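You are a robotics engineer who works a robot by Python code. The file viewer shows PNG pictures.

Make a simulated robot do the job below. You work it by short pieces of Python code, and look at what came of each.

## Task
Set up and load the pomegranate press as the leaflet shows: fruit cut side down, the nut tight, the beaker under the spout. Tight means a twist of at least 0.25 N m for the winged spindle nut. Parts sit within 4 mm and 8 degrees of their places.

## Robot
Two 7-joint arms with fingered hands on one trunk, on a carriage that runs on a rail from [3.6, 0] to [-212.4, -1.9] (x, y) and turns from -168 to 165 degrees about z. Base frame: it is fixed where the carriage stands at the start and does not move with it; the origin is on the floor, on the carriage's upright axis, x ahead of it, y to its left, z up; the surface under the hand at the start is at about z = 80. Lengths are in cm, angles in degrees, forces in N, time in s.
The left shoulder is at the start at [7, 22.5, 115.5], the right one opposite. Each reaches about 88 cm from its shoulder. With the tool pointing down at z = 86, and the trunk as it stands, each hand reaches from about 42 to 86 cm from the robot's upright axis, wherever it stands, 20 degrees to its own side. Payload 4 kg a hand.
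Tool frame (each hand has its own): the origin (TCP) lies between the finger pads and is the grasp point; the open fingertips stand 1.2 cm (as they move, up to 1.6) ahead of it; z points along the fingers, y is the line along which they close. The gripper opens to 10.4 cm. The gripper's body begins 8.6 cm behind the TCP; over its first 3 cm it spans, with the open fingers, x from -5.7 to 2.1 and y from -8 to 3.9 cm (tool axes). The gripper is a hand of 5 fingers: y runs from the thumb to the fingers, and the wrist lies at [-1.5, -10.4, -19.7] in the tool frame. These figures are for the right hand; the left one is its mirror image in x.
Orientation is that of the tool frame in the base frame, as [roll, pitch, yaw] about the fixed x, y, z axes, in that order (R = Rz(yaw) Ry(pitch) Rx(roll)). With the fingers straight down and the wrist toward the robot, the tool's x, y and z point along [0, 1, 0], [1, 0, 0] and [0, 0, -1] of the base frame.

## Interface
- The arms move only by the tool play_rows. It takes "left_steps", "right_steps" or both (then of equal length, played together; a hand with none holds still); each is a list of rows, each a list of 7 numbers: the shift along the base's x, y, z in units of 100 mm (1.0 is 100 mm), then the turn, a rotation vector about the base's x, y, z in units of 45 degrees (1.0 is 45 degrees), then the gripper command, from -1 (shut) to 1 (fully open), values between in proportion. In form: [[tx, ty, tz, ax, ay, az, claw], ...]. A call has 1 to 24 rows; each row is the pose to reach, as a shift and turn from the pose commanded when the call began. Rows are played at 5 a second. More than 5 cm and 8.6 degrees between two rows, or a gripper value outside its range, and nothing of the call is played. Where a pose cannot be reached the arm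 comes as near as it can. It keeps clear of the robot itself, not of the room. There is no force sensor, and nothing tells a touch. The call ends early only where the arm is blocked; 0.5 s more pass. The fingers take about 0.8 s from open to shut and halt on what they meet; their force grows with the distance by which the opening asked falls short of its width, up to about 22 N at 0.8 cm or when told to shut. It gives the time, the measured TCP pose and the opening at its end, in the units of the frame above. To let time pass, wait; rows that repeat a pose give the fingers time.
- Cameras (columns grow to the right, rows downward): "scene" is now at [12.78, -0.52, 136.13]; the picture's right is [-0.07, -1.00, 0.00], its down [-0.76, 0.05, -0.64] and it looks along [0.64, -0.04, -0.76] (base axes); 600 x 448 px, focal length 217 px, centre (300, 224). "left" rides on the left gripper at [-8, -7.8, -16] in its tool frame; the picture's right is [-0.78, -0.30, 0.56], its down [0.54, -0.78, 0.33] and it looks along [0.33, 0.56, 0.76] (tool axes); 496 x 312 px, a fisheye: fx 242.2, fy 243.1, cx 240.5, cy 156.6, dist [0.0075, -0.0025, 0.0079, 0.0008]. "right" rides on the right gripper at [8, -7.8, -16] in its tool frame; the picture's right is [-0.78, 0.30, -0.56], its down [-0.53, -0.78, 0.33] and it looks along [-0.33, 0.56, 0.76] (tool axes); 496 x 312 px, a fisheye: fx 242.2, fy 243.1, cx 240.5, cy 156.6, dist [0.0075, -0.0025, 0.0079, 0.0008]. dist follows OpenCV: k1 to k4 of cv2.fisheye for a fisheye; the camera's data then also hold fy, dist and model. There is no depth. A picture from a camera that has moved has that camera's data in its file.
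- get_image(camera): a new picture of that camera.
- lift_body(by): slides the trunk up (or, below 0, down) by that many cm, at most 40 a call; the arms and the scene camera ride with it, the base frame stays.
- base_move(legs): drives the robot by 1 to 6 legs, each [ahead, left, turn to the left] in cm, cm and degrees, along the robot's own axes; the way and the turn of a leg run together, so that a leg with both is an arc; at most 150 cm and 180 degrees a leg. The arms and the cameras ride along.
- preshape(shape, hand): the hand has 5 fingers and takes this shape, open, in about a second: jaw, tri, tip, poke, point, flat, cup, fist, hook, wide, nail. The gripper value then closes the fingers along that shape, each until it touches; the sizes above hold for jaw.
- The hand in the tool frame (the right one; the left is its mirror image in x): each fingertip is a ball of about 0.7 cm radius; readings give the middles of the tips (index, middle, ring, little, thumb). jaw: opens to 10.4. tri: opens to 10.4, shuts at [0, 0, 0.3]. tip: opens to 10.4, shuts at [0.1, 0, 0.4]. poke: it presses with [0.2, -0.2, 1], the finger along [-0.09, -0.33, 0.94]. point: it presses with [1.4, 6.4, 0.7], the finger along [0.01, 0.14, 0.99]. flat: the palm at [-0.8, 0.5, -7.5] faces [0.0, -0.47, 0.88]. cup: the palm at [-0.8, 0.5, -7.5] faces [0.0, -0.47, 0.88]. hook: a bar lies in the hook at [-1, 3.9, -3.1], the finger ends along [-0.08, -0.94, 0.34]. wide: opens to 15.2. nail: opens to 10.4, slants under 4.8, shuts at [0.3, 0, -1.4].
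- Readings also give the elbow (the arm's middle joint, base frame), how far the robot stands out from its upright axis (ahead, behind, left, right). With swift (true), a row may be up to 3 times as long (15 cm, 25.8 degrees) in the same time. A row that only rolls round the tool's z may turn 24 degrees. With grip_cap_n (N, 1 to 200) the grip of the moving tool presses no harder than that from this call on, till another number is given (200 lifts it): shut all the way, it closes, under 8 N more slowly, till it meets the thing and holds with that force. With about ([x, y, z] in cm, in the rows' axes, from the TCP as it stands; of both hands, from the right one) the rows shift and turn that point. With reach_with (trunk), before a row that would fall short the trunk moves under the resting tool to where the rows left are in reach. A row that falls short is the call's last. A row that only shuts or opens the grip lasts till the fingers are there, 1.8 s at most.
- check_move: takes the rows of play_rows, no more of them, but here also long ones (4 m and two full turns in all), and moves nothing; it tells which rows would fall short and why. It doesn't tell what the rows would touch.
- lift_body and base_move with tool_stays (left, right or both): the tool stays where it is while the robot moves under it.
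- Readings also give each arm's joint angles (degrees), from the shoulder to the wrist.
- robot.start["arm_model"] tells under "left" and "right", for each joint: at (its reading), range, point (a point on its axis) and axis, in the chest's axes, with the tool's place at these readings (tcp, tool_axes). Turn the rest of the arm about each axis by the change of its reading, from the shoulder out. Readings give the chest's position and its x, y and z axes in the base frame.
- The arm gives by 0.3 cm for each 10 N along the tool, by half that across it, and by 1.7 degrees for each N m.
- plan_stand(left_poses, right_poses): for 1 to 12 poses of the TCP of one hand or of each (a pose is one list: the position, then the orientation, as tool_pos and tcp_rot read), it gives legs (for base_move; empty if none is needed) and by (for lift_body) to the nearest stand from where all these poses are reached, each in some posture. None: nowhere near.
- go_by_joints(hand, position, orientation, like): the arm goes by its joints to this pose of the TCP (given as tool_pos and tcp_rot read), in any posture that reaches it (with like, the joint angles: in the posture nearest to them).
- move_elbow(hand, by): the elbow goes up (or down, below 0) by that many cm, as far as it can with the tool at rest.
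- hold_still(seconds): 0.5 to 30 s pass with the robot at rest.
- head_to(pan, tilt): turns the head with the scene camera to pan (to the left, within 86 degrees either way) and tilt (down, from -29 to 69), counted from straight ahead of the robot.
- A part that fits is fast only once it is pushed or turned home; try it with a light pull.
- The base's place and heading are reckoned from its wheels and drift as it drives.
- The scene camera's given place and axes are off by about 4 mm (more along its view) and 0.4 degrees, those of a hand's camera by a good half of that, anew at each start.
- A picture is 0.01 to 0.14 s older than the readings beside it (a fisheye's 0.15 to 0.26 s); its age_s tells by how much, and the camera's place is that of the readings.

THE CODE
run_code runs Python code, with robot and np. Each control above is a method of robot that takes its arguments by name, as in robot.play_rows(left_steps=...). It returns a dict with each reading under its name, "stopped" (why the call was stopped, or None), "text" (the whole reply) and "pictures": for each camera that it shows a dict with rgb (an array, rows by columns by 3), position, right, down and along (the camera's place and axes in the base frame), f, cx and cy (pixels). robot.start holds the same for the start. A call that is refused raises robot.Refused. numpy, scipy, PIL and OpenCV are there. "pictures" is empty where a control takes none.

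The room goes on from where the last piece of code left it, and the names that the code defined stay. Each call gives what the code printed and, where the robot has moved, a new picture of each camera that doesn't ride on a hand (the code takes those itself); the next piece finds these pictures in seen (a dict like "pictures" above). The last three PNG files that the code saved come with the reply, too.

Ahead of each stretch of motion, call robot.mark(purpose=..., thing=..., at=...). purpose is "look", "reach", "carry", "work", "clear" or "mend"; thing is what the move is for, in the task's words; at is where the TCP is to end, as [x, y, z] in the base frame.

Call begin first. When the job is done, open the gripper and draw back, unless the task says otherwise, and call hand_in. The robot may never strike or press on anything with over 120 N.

Request:
begin()

```text
The code runs in /workdir/runs/start0.
time: 0.0
left_tool_pos: [49.07, 18.15, 114.55]
left_tcp_rot: [179.8, 0.1, 90.1]
left_gripper_width: 10.38
left_shape: jaw
left_fingertips: [[-0.65, 5.78, 0.32], [1.18, 5.95, 0.42], [2.82, 6.05, 0.03], [4.31, 5.67, -1.91], [0.01, -5.91, 0.15]]
left_joint angles: [85.3, 42.9, -46.4, 119.4, 68.7, -113.7, 60.5]
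left_elbow: [32.8, 44.71, 114.58]
right_tool_pos: [55.54, -28.58, 124.01]
right_tcp_rot: [-180.0, 0.0, 90.0]
right_gripper_width: 10.37
right_shape: jaw
right_fingertips: [[0.62, 5.72, 0.32], [-1.08, 5.9, 0.42], [-2.83, 5.94, -0.05], [-4.23, 5.73, -1.9], [-0.04, -5.85, 0.19]]
right_joint angles: [99.6, 48.2, -51.0, 93.8, -107.6, 108.2, -143.4]
right_elbow: [29.98, -46.75, 120.84]
trunk travel left (down, up): [-65.0, 29.0]
robot x, y, heading: [0.3, 0.06, 0.1]
stands out: [63.2, 234.5, 52.3, 54.8]
chest position: [0.08, -0.13, 115.49]
chest axes: [[1.0, 0.0, 0.0], [0.0, 1.0, 0.0], [0.0, 0.0, 1.0]]
head pan, tilt: [-3.9, 49.9]
at 0 s; pictures: scene
```

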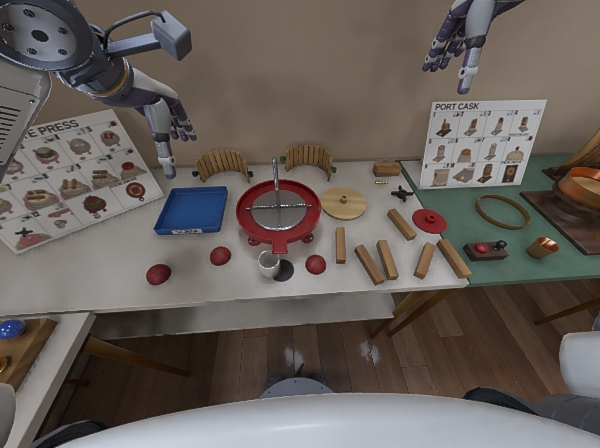

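```python
from PIL import Image
import cv2, json, os
print(robot.start.keys())
print(robot.start['arm_model'])
def save(img,name,s=1,box=None):
    a=img['rgb'] if isinstance(img,dict) else img
    if box: a=a[box[1]:box[3],box[0]:box[2]]
    a=cv2.resize(np.ascontiguousarray(a),None,fx=s,fy=s,interpolation=cv2.INTER_CUBIC)
    Image.fromarray(a).save(name)
r=robot.get_image(camera='scene'); print(r.keys()); print(r['text'])
sc=r['pictures']['scene']
print({k:v for k,v in sc.items() if k!='rgb'})
L=robot.get_image(camera='left')['pictures']['left']
R=robot.get_image(camera='right')['pictures']['right']
print({k:v for k,v in L.items() if k!='rgb'})
save(sc,'a.png',4,(130,120,490,310))
save(L,'b.png',3);save(R,'c.png',3)
```

```text
dict_keys(['stopped', 'text', 'time', 'left_tool_pos', 'left_tcp_rot', 'left_gripper_width', 'left_shape', 'left_fingertips', 'left_joint angles', 'left_elbow', 'right_tool_pos', 'right_tcp_rot', 'right_gripper_width', 'right_shape', 'right_fingertips', 'right_joint angles', 'right_elbow', 'trunk travel left (down, up)', 'robot x, y, heading', 'stands out', 'chest position', 'chest axes', 'head pan, tilt', 'pictures', 'arm_model'])
{'left': {'at': [85.28, 42.89, -46.39, 119.41, 68.69, -113.74, 60.5], 'range': [[-66.0, 170.0], [-23.0, 147.0], [-147.0, 147.0], [2.0, 144.0], [-164.0, 164.0], [-115.0, 115.0], [-172.0, 172.0]], 'point': [[7.0, 15.5, 0.0], [7.0, 22.5, 0.0], [14.45, 29.44, -0.61], [32.92, 44.58, -0.76], [35.95, 37.09, 5.85], [38.53, 19.76, 18.75], [41.84, 19.76, 14.36]], 'axis': [[0.0, -1.0, 0.0], [0.0823, 0.0, 0.9966], [-0.7302, -0.6805, 0.0603], [0.4082, -0.5054, -0.7602], [-0.1187, 0.7963, -0.5931], [-0.6948, -0.4933, -0.5233], [-0.6015, -0.0002, 0.7989]], 'slides': [False, False, False, False, False, False, False], 'tcp': [48.97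, 18.26, -0.97], 'tool_axes': [[-0.0009, 1.0, -0.0004], [1.0, 0.0009, -0.0004], [-0.0004, -0.0004, -1.0]]}, 'right': {'at': [99.6, 48.16, -50.95, 93.82, -107.57, 108.22, -143.38], 'range': [[-66.0, 170.0], [-23.0, 147.0], [-147.0, 147.0], [2.0, 144.0], [-164.0, 164.0], [-115.0, 115.0], [-172.0, 172.0]], 'point': [[7.0, -15.5, 0.0], [7.0, -22.5, 0.0], [13.71, -30.1, 1.13], [30.29, -46.8, 5.22], [35.97, -42.41, 12.79], [45.12, -30.08, 28.21], [48.43, -30.08, 23.82]], 'axis': [[0.0, -1.0, 0.0], [0.1668, 0.0, -0.986], [0.6577, -0.745, 0.1113], [-0.5923, -0.4202, 0.6875], [0.4206, 0.5665, 0.7086], [-0.4764, 0.8026, -0.3589], [0.6018, 0.0001, -0.7986]], 'slides': [False, False, False, False, False, False, False], 'tcp': [55.57, -28.58, 8.49], 'tool_axes': [[0.0, 1.0, 0.0001], [1.0, 0.0, 0.0], [0.0, 0.0001, -1.0]]}}
dict_keys(['stopped', 'text', 'taken', 'pictures'])
taken
{'position': array([ 12.78,  -0.52, 136.13]), 'right': array([-0.0678, -0.9977,  0.    ]), 'down': array([-0.7629,  0.0519, -0.6445]), 'along': array([ 0.643 , -0.0437, -0.7646]), 'f': 217.1, 'cx': 300.0, 'cy': 224.0, 'age_s': 0.023}
{'position': array([ 41.2 ,  10.21, 130.44]), 'right': array([-0.2952, -0.7767, -0.5563]), 'down': array([-0.7778,  0.5336, -0.3323]), 'along': array([ 0.5549,  0.3346, -0.7616]), 'f': 242.2, 'cx': 240.5, 'cy': 156.6, 'fy': 243.1, 'dist': array([ 0.0075, -0.0025,  0.0079,  0.0008]), 'model': 'fisheye', 'age_s': 0.18}
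at 0 s; pictures: a.png, b.png, c.png
```

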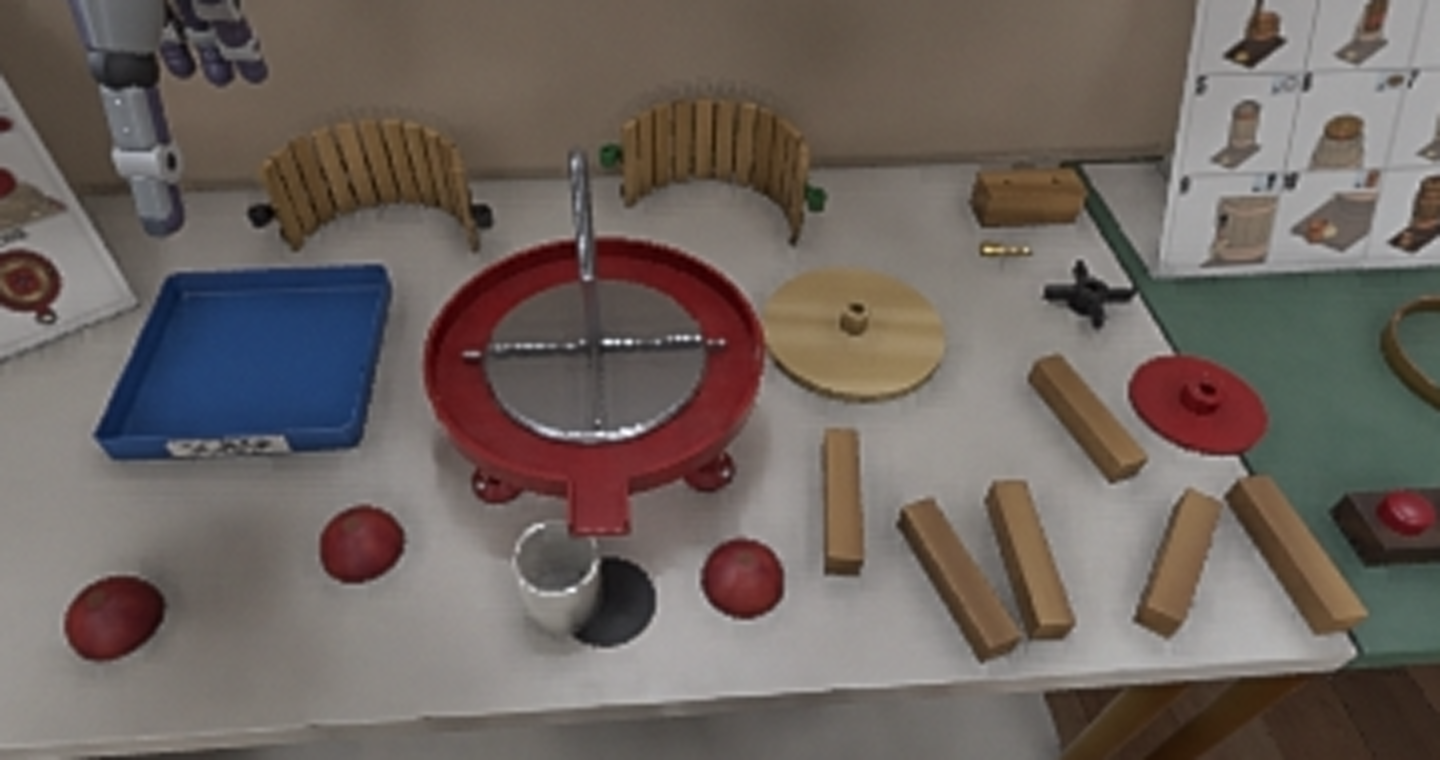

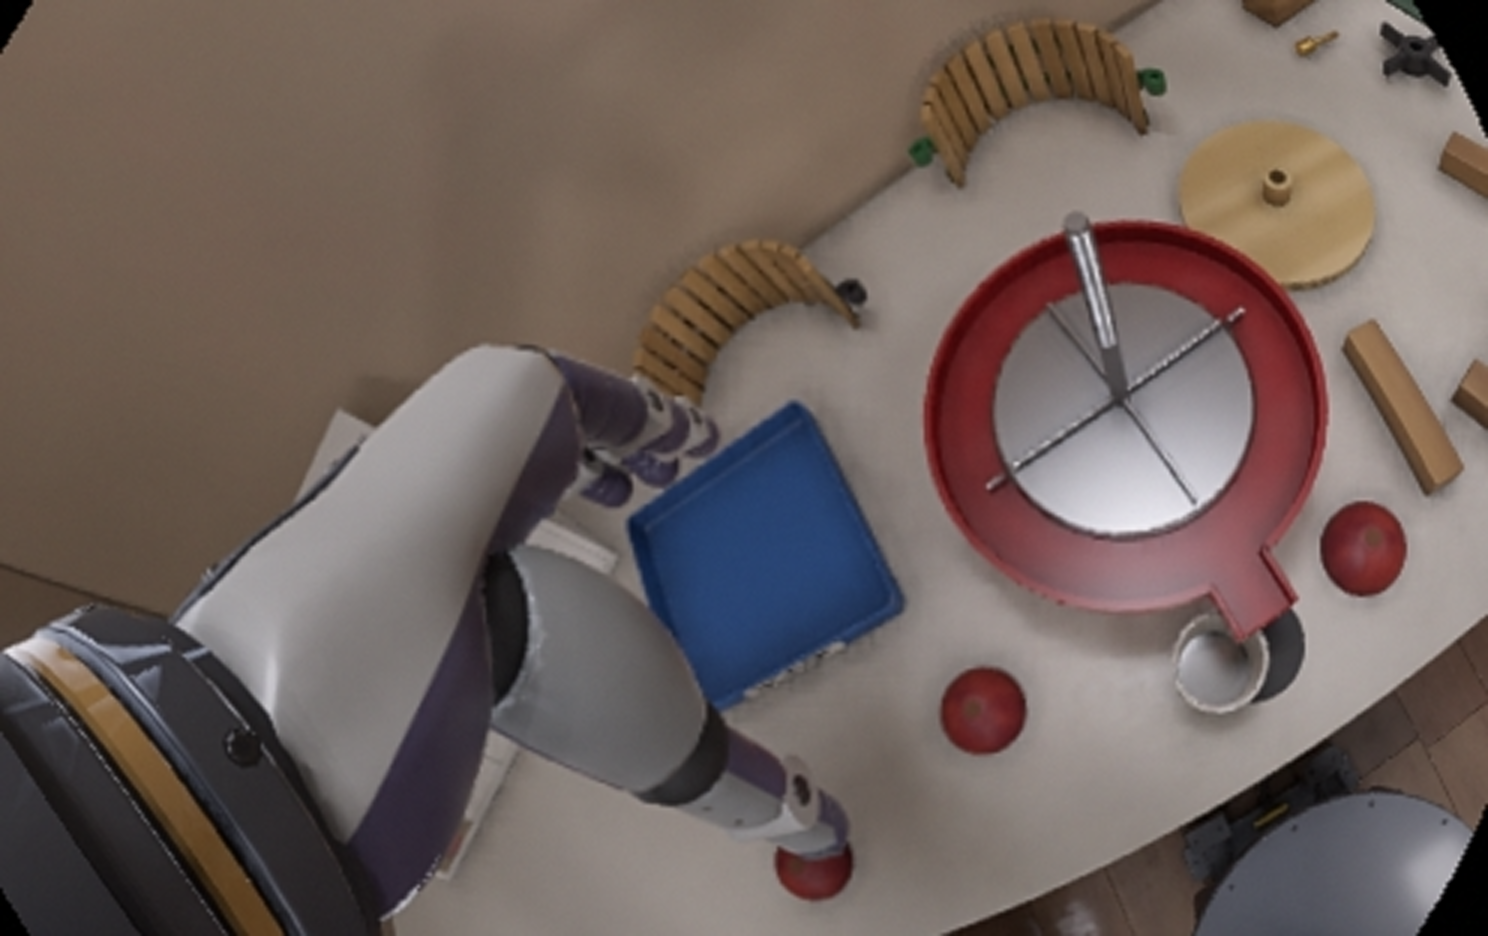

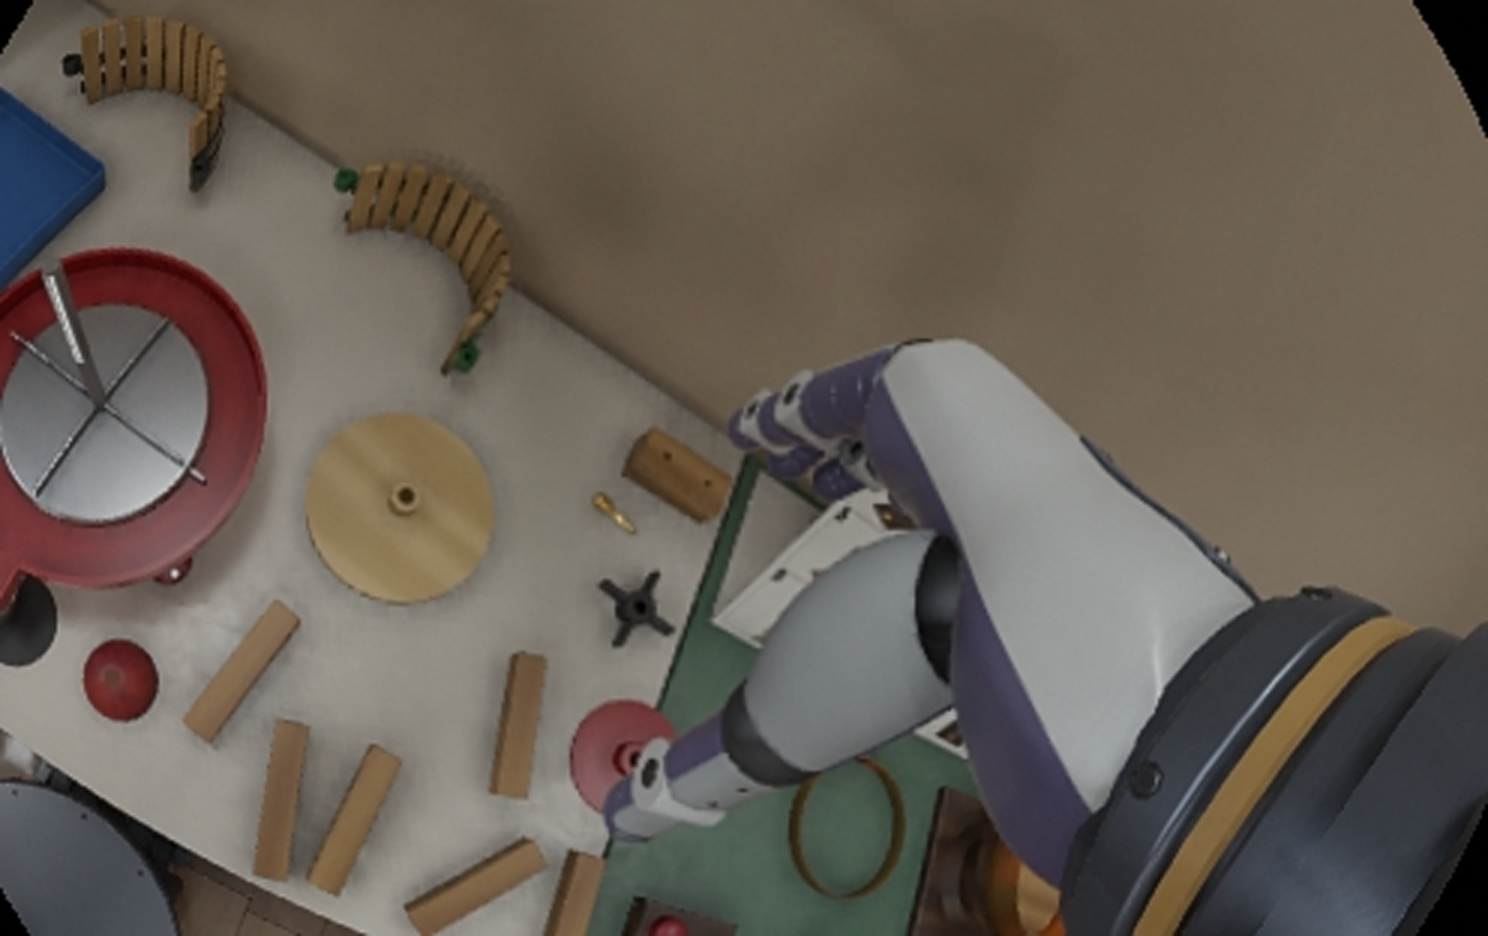

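```python
S0=sc; L0=L; R0=R
def ray(c,u,v):
    if c.get('model')=='fisheye':
        K=np.array([[c['f'],0,c['cx']],[0,c['fy'],c['cy']],[0,0,1.]])
        x=(u-c['cx'])/c['f']; y=(v-c['cy'])/c['fy']
        td=np.hypot(x,y); th=td; k=c['dist']
        for _ in range(10):
            th=td/(1+k[0]*th**2+k[1]*th**4+k[2]*th**6+k[3]*th**8)
        s=np.sin(th)/td if td>1e-9 else 1
        d=np.array([x*s,y*s,np.cos(th)])
    else:
        d=np.array([(u-c['cx'])/c['f'],(v-c['cy'])/c['f'],1.])
    d=d[0]*np.array(c['right'])+d[1]*np.array(c['down'])+d[2]*np.array(c['along'])
    return d/np.linalg.norm(d)
def hit(c,u,v,z):
    d=ray(c,u,v); p=np.array(c['position']); return p+d*(z-p[2])/d[2]
def proj(c,P):
    P=np.atleast_2d(np.array(P,float))-np.array(c['position'])
    x=P@np.array(c['right']);y=P@np.array(c['down']);z=P@np.array(c['along'])
    if c.get('model')=='fisheye':
        r=np.hypot(x,y); th=np.arctan2(r,z); k=c['dist']
        td=th*(1+k[0]*th**2+k[1]*th**4+k[2]*th**6+k[3]*th**8)
        s=td/np.maximum(r,1e-9)
        return np.stack([c['cx']+c['f']*x*s,c['cy']+c['fy']*y*s],1)
    return np.stack([c['cx']+c['f']*x/z,c['cy']+c['f']*y/z],1)
def tri(obs):
    A=np.zeros((3,3));b=np.zeros(3)
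    for c,u,v in obs:
        d=ray(c,u,v);M=np.eye(3)-np.outer(d,d);A+=M;b+=M@np.array(c['position'])
    P=np.linalg.solve(A,b)
    return P,[np.round(proj(c,P)[0]-[u,v],1) for c,u,v in obs]
print(hit(S0,163,196,80),hit(S0,15,254,80))
robot.mark(purpose='look',thing='leaflet',at=[49,18,114.5])
r=robot.head_to(pan=45,tilt=35)
print(r['text'])
s=robot.get_image(camera='scene')['pictures']['scene']; S1=s
save(s,'a.png',2)
```

```text
[77.36900988 47.18597352 80.        ] [53.97921695 83.19639343 80.        ]
time: 1.6
left_tool_pos: [49.07, 18.15, 114.55]
left_tcp_rot: [179.8, 0.1, 90.1]
left_gripper_width: 10.38
left_shape: jaw
left_fingertips: [[-0.65, 5.78, 0.32], [1.18, 5.95, 0.42], [2.82, 6.05, 0.03], [4.31, 5.67, -1.91], [0.01, -5.91, 0.15]]
left_joint angles: [85.3, 42.9, -46.4, 119.4, 68.7, -113.7, 60.5]
left_elbow: [32.8, 44.71, 114.58]
right_tool_pos: [55.54, -28.58, 124.01]
right_tcp_rot: [-180.0, 0.0, 90.0]
right_gripper_width: 10.37
right_shape: jaw
right_fingertips: [[0.62, 5.72, 0.32], [-1.08, 5.9, 0.42], [-2.83, 5.94, -0.05], [-4.23, 5.73, -1.9], [-0.04, -5.85, 0.19]]
right_joint angles: [99.6, 48.2, -51.0, 93.8, -107.6, 108.2, -143.4]
right_elbow: [29.98, -46.75, 120.84]
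trunk travel left (down, up): [-65.0, 29.0]
robot x, y, heading: [0.3, 0.06, 0.1]
stands out: [63.2, 234.5, 52.3, 54.8]
chest position: [0.08, -0.13, 115.49]
chest axes: [[1.0, 0.0, 0.0], [0.0, 1.0, 0.0], [0.0, 0.0, 1.0]]
head pan, tilt: [45.0, 35.1]
at 2 s; pictures: scene, a.png
```

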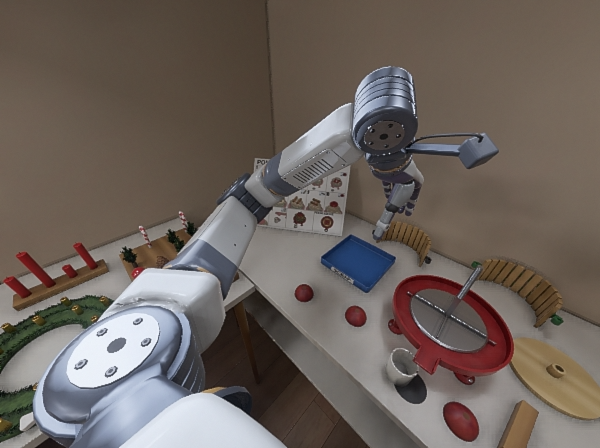

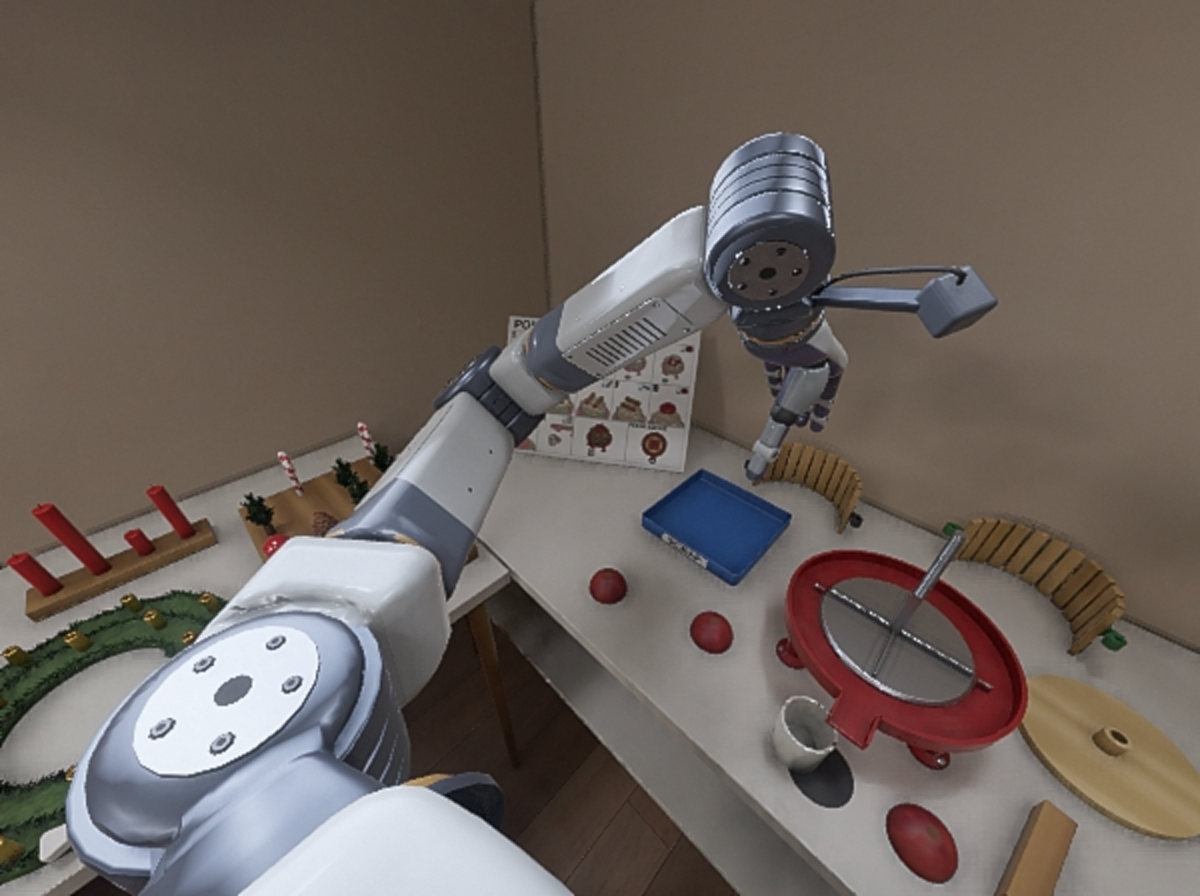

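```python
print(hit(S1,684/2,472/2,80),hit(S1,515/2,452/2,80))
print(tri([(S0,163,196),(S1,342,236)]))
# spindle top, plate centre
print('spindle top',tri([(S0,130+577/4,120+153/4),(L0,1076/3,222/3),(R0,53/3,268/3)]))
print('spindle base',tri([(S0,130+594/4,120+346/4),(L0,1122/3,398/3),(R0,102/3,404/3)]))
print('disc hub',tri([(S0,130+856/4,120+309/4),(L0,1277/3,177/3),(R0,405/3,495/3)]))
print('nut',tri([(S0,130+1090/4,120+290/4),(L0,1415/3,48/3),(R0,641/3,607/3)]))
print('tray corner',tri([(S0,130+387/4,120+267/4),(L0,797/3,402/3),(R0,103/3,170/3)]))
save(S0,'a.png',6,(0,100,170,260))
save(S1,'b.png',8,(245,150,365,245))
```

```text
[76.47502344 45.80237895 80.        ] [54.98772687 77.78781208 80.        ]
(array([68.98284474, 41.13738391, 86.99633259]), [array([-0. ,  0.7]), array([ 0.4, -0.5])])
spindle top (array([ 59.46288653,   2.42268189, 105.84482329]), [array([0.8, 0.5]), array([-1.3, -0.7]), array([-0.8, -0. ])])
spindle base (array([59.34628115,  2.51590305, 89.18361294]), [array([1.1, 0.6]), array([-1.7, -1.4]), array([-1.2,  0.3])])
disc hub (array([ 68.99373914, -20.26286088,  83.04202598]), [array([ 0.4, -0.4]), array([-1.2, -0.1]), array([-0.4,  1.1])])
nut (array([ 72.29964383, -43.7457937 ,  81.08439904]), [array([ 0.7, -0.6]), array([-1.2,  0.3]), array([-0.4,  1. ])])
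tray corner (array([78.01248803, 22.66536124, 82.24801271]), [array([0.4, 0.7]), array([-0.6, -0.9]), array([-0.5, -0.2])])
at 2 s; pictures: a.png, b.png
```

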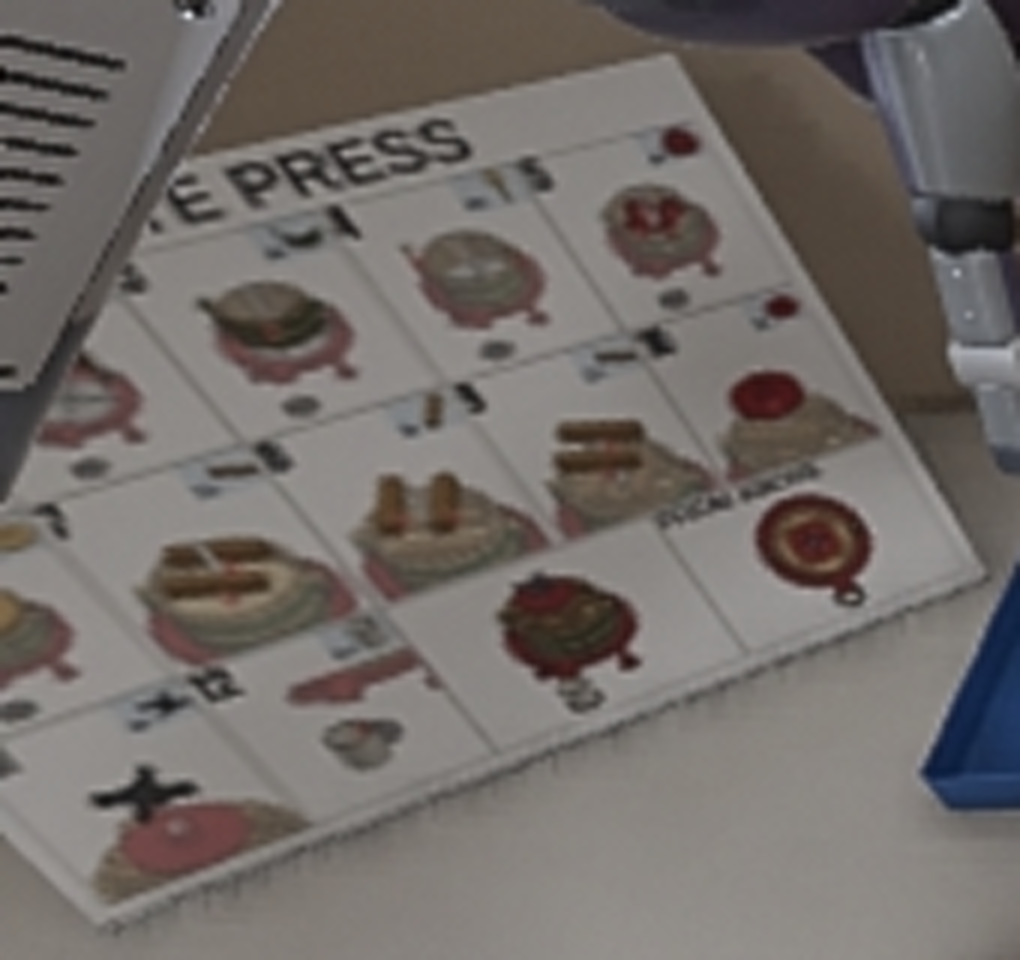

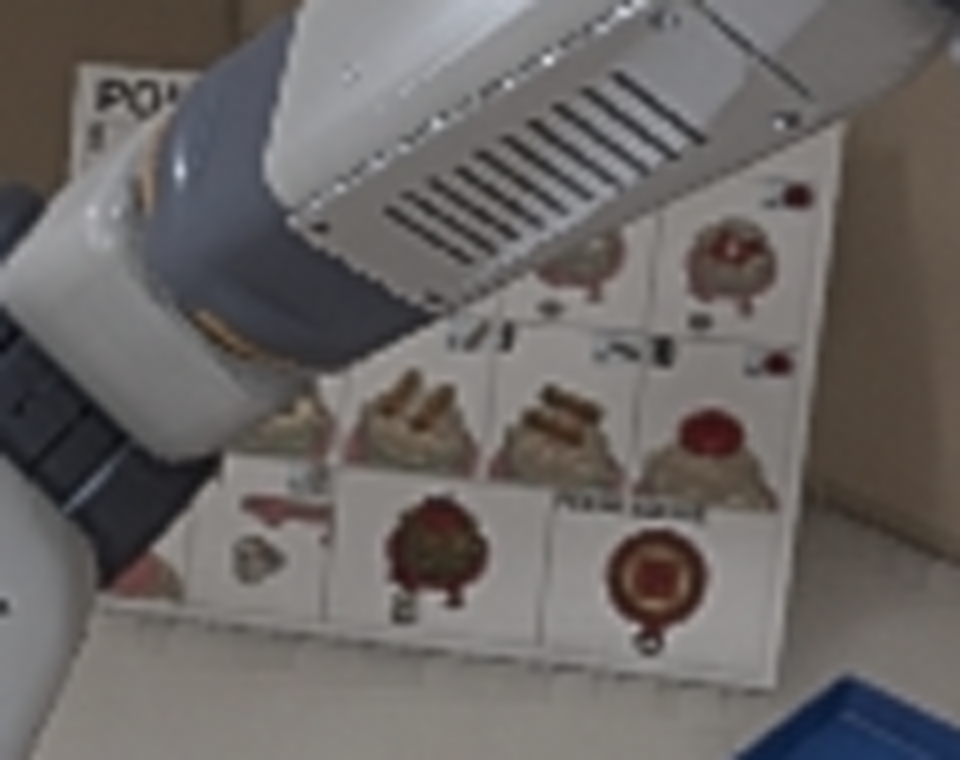

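```python
from scipy.spatial.transform import Rotation as Rot, Slerp
np.set_printoptions(precision=2,suppress=True,linewidth=160)
BR=hit(S0,164.2,196.2,80);BL=hit(S0,17.2,254.2,80)
e=(BR-BL)/np.linalg.norm(BR-BL)
d=ray(S0,111.7,109.2);p=S0['position'];TR=p+d*((BR-p)@e)/(d@e)
up=(TR-BR)/np.linalg.norm(TR-BR);nrm=np.cross(e,up)
print(BR,BL,TR,np.linalg.norm(BR-BL),np.linalg.norm(TR-BR),up,nrm)
LF=dict(BL=BL,e=e,up=up,n=nrm,w=np.linalg.norm(BR-BL),h=np.linalg.norm(TR-BR))
ST={}
CMD={}
GR={'left':1.0,'right':1.0}
def upd(r):
    for k,v in r.items():
        if k not in('text','pictures'): ST[k]=v
def meas(h):
    return np.array(ST[h+'_tool_pos'],float),Rot.from_euler('xyz',ST[h+'_tcp_rot'],degrees=True).as_matrix()
def sync(h=None):
    for x in ([h] if h else ['left','right']): CMD[x]=meas(x)
upd(r);sync()
def rz(a): return Rot.from_euler('z',a,degrees=True).as_matrix()
def ry(a): return Rot.from_euler('y',a,degrees=True).as_matrix()
def rx(a): return Rot.from_euler('x',a,degrees=True).as_matrix()
RD=np.array([[0,1,0],[1,0,0],[0,0,-1.]])
def ori(yaw=0,pitch=0,roll=0):
    # yaw: heading of tool y; pitch>0: fingers point forward (along heading); roll about heading
    return rz(yaw)@ry(-pitch)@rx(roll)@RD
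def eul(R): return Rot.from_matrix(R).as_euler('xyz',degrees=True)
def ang(Ra,Rb): return np.degrees(np.linalg.norm(Rot.from_matrix(Rb@Ra.T).as_rotvec()))
def path(h,wps,v=4.0,w=7.5,start=None,smooth=True,n=None):
    """wps: list of (pos,R,grip[,v]); returns list of absolute (pos,R,grip) rows; corners rounded, eased ends"""
    p0,R0_=start[:2] if start else CMD[h]; g0=start[2] if start else GR[h]
    P=[np.array(p0,float)];Rs=[R0_];G=[g0];T=[0.]
    for wp in wps:
        p=P[-1] if wp[0] is None else np.array(wp[0],float)
        R_=Rs[-1] if wp[1] is None else wp[1]
        g=G[-1] if wp[2] is None else wp[2]
        vv=wp[3] if len(wp)>3 else v
        dt=max(np.linalg.norm(p-P[-1])/vv,ang(Rs[-1],R_)/w,1e-3 if abs(g-G[-1])<1e-6 else 1.0)
        P.append(p);Rs.append(R_);G.append(g);T.append(T[-1]+dt)
    T=np.array(T);P=np.array(P)
    sl=Slerp(T,Rot.from_matrix(np.array(Rs)))
    N=n or max(1,int(np.ceil(T[-1]-1e-6)))
    out=[]
    for i in range(1,N+1):
        t=min(T[-1]*i/N,T[-1])
        out.append((np.array([np.interp(t,T,P[:,k]) for k in range(3)]),sl(t).as_matrix(),float(np.interp(t,T,G))))
    return out
def torows(h,ab):
    p0,R0_=CMD[h]
    rows=[];prev=np.zeros(3)
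    for p,R_,g in ab:
        rv=Rot.from_matrix(R_@R0_.T).as_rotvec()
        rows.append([*((p-p0)/10),*(np.degrees(rv)/45),float(np.clip(g,-1,1))])
    return [[float(x) for x in r] for r in rows]
def brief(hs=('left','right')):
    for h in hs:
        p,R_=meas(h)
        print(h,'t',ST['time'],'pos',p,'err',p-CMD[h][0],'rot err %.1f'%ang(R_,CMD[h][1]),'w',ST[h+'_gripper_width'],'J',ST[h+'_joint angles'],'elb',ST[h+'_elbow'])
def play(left=None,right=None,quiet=False,**kw):
    ab={k:list(v) for k,v in (('left',left),('right',right)) if v}
    N=max(len(v) for v in ab.values())
    for k in ab: ab[k]+= [ab[k][-1]]*(N-len(ab[k]))
    nch=int(np.ceil(N/24));sz=int(np.ceil(N/nch))
    for i in range(0,N,sz):
        r=robot.play_rows(**{k+'_steps':torows(k,v[i:i+sz]) for k,v in ab.items()},**kw)
        upd(r)
        for k,v in ab.items():
            last=v[i:i+sz][-1];CMD[k]=(last[0].copy(),last[1].copy());GR[k]=last[2]
        extra=[l for l in r['text'].split('\n') if not any(l.startswith(s) for s in ('time','left_','right_','trunk travel','robot x','stands out','chest','head pan'))]
        if extra: print('TEXT:',extra)
        if r['stopped']:
            print('STOPPED',r['stopped']);brief(tuple(ab));
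            for k in ab: sync(k)
            return False
    if not quiet: brief(tuple(ab))
    return True
def check(left=None,right=None):
    ab={k:list(v) for k,v in (('left',left),('right',right)) if v}
    N=max(len(v) for v in ab.values())
    idx=np.unique(np.round(np.linspace(0,N-1,min(N,24))).astype(int))
    for k in ab:
        ab[k]+= [ab[k][-1]]*(N-len(ab[k])); ab[k]=[ab[k][i] for i in idx]
    r=robot.check_move(**{k+'_steps':torows(k,v) for k,v in ab.items()})
    print(N,'rows:',r['text'])
    return r
CAMOFF={'left':np.array([-8,-7.8,-16.]),'right':np.array([8,-7.8,-16.])}
def pic(h): return robot.get_image(camera=h)['pictures'][h]
def leafpose(s,t,dist,pitch=52):
    C=LF['BL']+LF['e']*LF['w']*s+LF['up']*LF['h']*t
    yaw=np.degrees(np.arctan2(-LF['n'][1],-LF['n'][0]))
    R_=ori(yaw-4,pitch)
    dd=R_@np.array([-0.10,0.335,0.94])
    cam=C-dist*dd
    p=cam-R_@CAMOFF['left']
    print('tcp',p,'clear',(p+R_@[0,6,1]-LF['BL'])@LF['n'],'thumb',p+R_@[0,-6,1])
    return p,R_
p1,R1=leafpose(0.5,0.55,27)
ab=path('left',[(p1,R1,1)])
check(left=ab)
```

```text
[77.22 46.69 80.  ] [53.86 82.48 80.  ] [ 91.02  55.7  106.13] 42.735257667829465 30.890369890886202 [0.45 0.29 0.85] [-0.71 -0.46  0.53]
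tcp [60.79 74.91 99.16] clear 7.221298181130543 thumb [58.26 73.5  93.82]
15 rows: every row is in reach
left fingertips at the last pose, as now bent (base frame): [[64.3, 76.4, 103.5], [63.6, 77.9, 103.5], [62.6, 79.3, 103.9], [60.4, 79.8, 104.8], [57.6, 73.3, 94.4]]
at 2 s; pictures: scene
```

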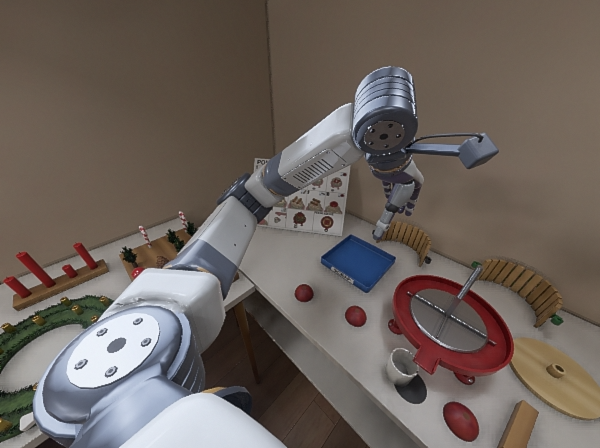

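```python
p1,R1=leafpose(0.42,0.55,25.5,42)
ab=path('left',[(p1,R1,1)])
check(left=ab)
robot.mark(purpose='look',thing='leaflet',at=list(p1))
play(left=ab)
L1=pic('left');save(L1,'a.png',3)
def rect(c,name,ppc=40,s0=0,s1=1,t0=0,t1=1):
    W=int(LF['w']*(s1-s0)*ppc);H=int(LF['h']*(t1-t0)*ppc)
    ss,tt=np.meshgrid(np.linspace(s0,s1,W),np.linspace(t1,t0,H))
    P=LF['BL']+ss.reshape(-1,1)*LF['e']*LF['w']+tt.reshape(-1,1)*LF['up']*LF['h']
    uv=proj(c,P).astype(np.float32).reshape(H,W,2)
    im=cv2.remap(c['rgb'],uv[...,0],uv[...,1],cv2.INTER_LANCZOS4)
    Image.fromarray(im).save(name);return im
rect(L1,'b.png',36,-0.03,1.03,-0.03,1.03)
```

```text
tcp [60.98 78.75 99.8 ] clear 4.655630499112511 thumb [57.67 76.91 95.04]
16 rows: every row is in reach
left fingertips at the last pose, as now bent (base frame): [[65.1, 80.5, 103.4], [64.4, 82.1, 103.4], [63.4, 83.5, 103.8], [61.4, 84.1, 105.0], [57.2, 76.8, 95.7]]
TEXT: ["left joints allow a turn about the tool's z of: [0.0, -120.0]"]
left t 5.8 pos [61.23 78.58 99.72] err [ 0.25 -0.17 -0.08] rot err 0.3 w 10.38 J [52.5, 80.0, -57.7, 59.0, 28.8, -7.4, 59.4] elb [13.7, 55.68, 111.47]
at 6 s; pictures: scene, a.png, b.png
```

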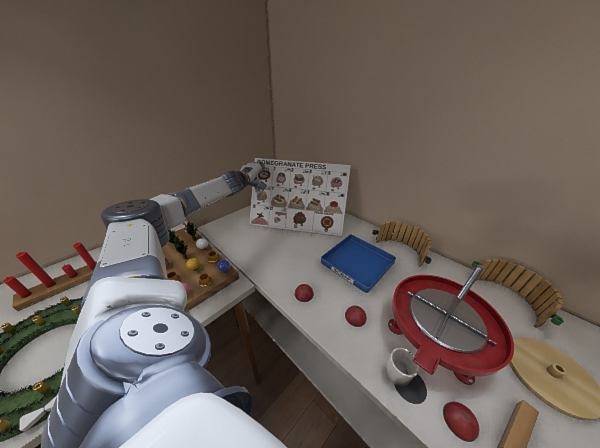

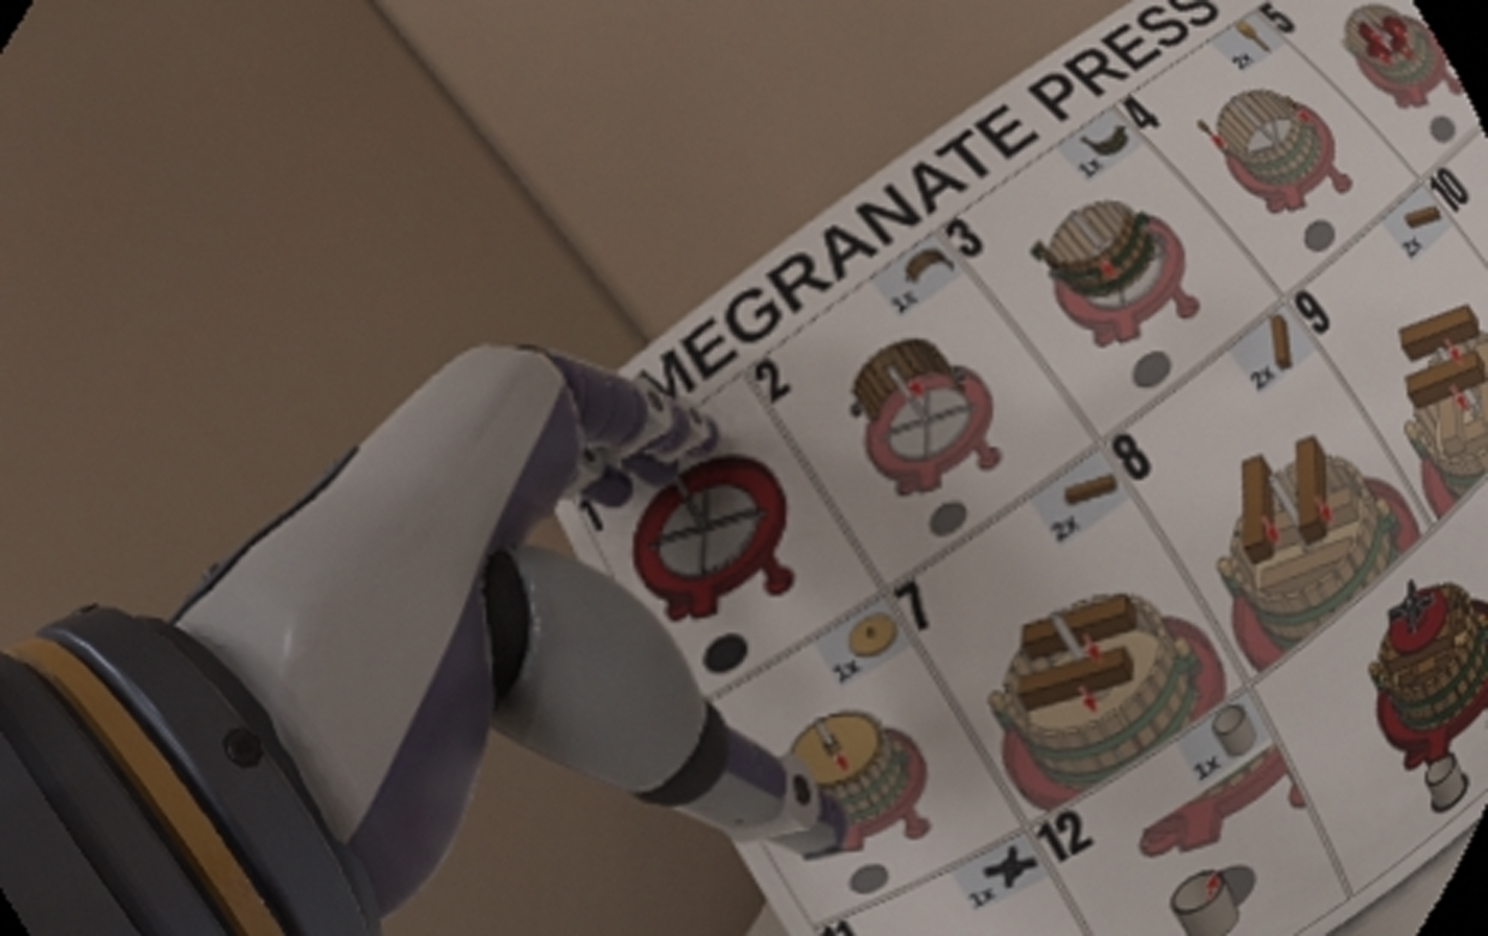

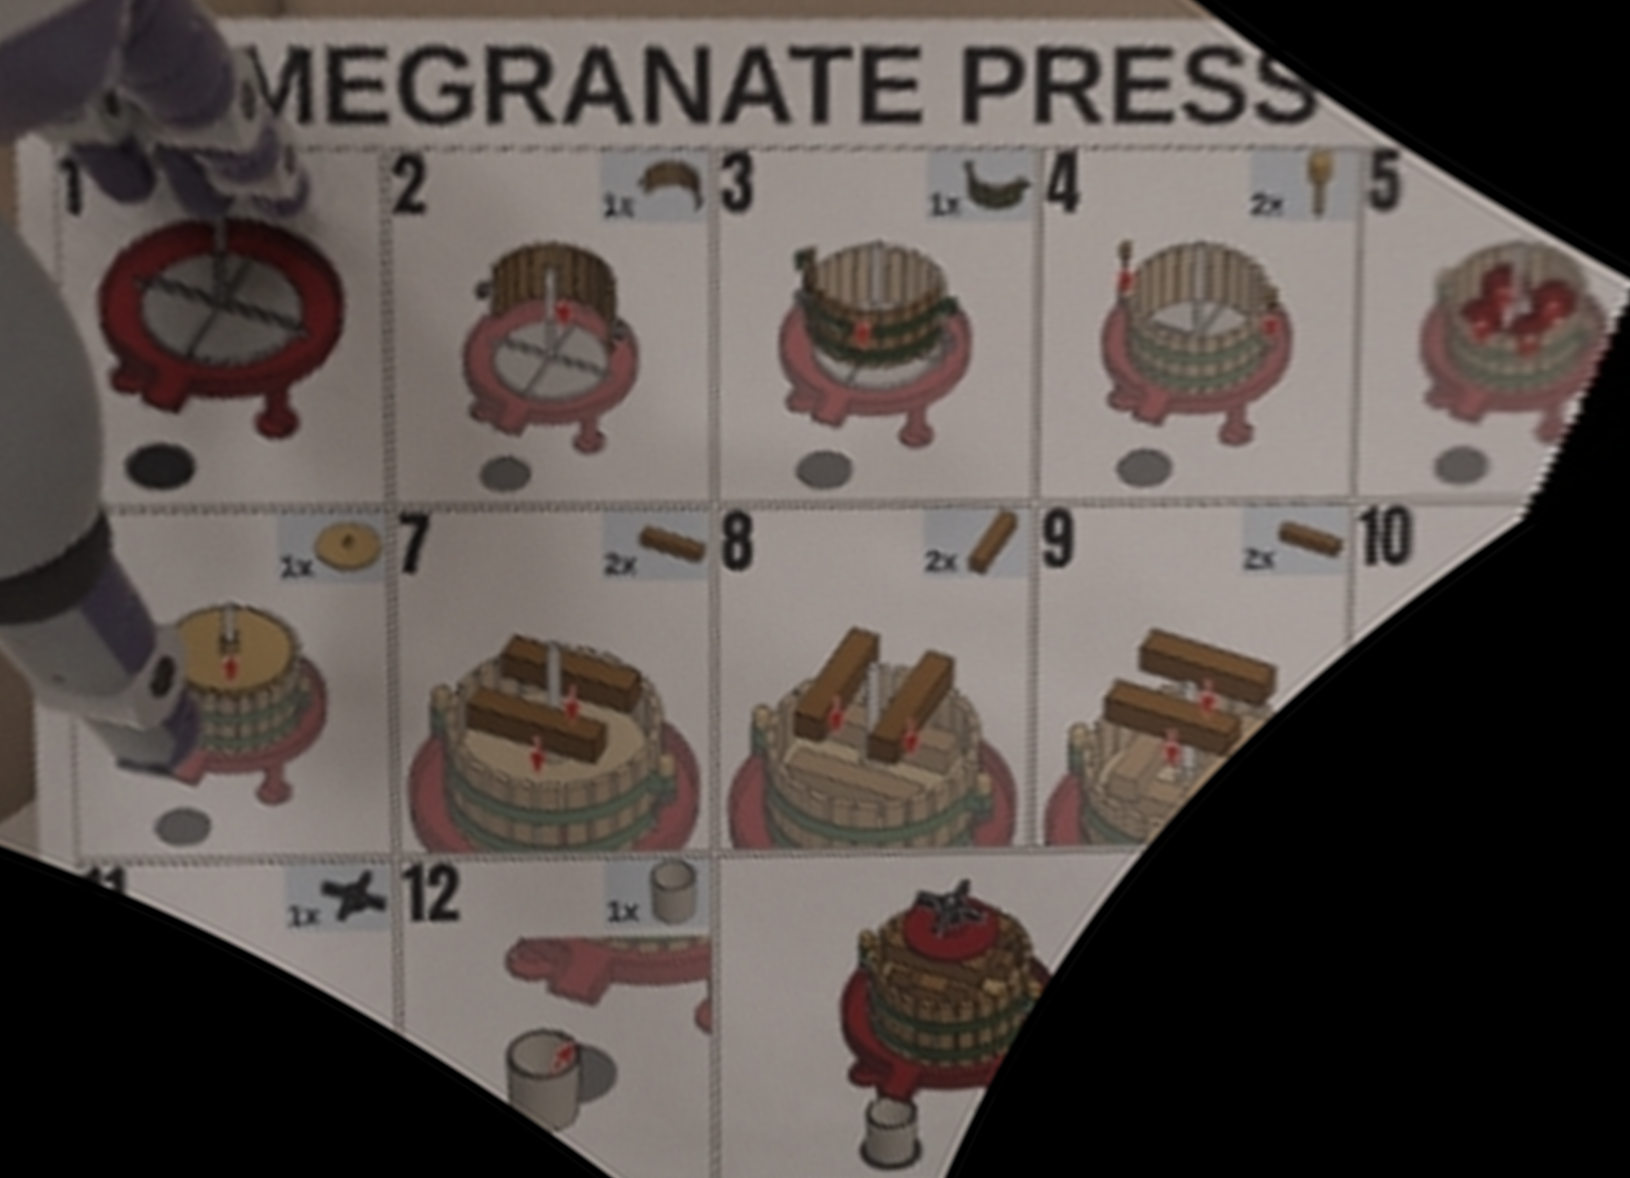

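```python
p2,R2=leafpose(0.88,0.42,25.0,42)
ab=path('left',[(p2,R2,1)])
check(left=ab)
robot.mark(purpose='look',thing='leaflet',at=list(p2))
play(left=ab)
L2=pic('left');save(L2,'a.png',3)
rect(L2,'b.png',45,0.35,1.03,-0.03,1.03)
```

```text
tcp [70.35 61.29 96.16] clear 4.161657449300058 thumb [67.04 59.45 91.4 ]
6 rows: every row is in reach
left fingertips at the last pose, as now bent (base frame): [[74.5, 63.1, 99.8], [73.8, 64.6, 99.8], [72.8, 66.0, 100.1], [70.8, 66.6, 101.4], [66.5, 59.3, 92.1]]
TEXT: ["left joints allow a turn about the tool's z of: [30.0, -130.0]"]
left t 7.5 pos [70.26 61.42 96.35] err [-0.09  0.13  0.19] rot err 0.2 w 10.38 J [46.5, 65.0, -47.0, 75.3, -0.1, -33.9, 77.0] elb [19.29, 52.88, 105.67]
at 8 s; pictures: scene, a.png, b.png
```

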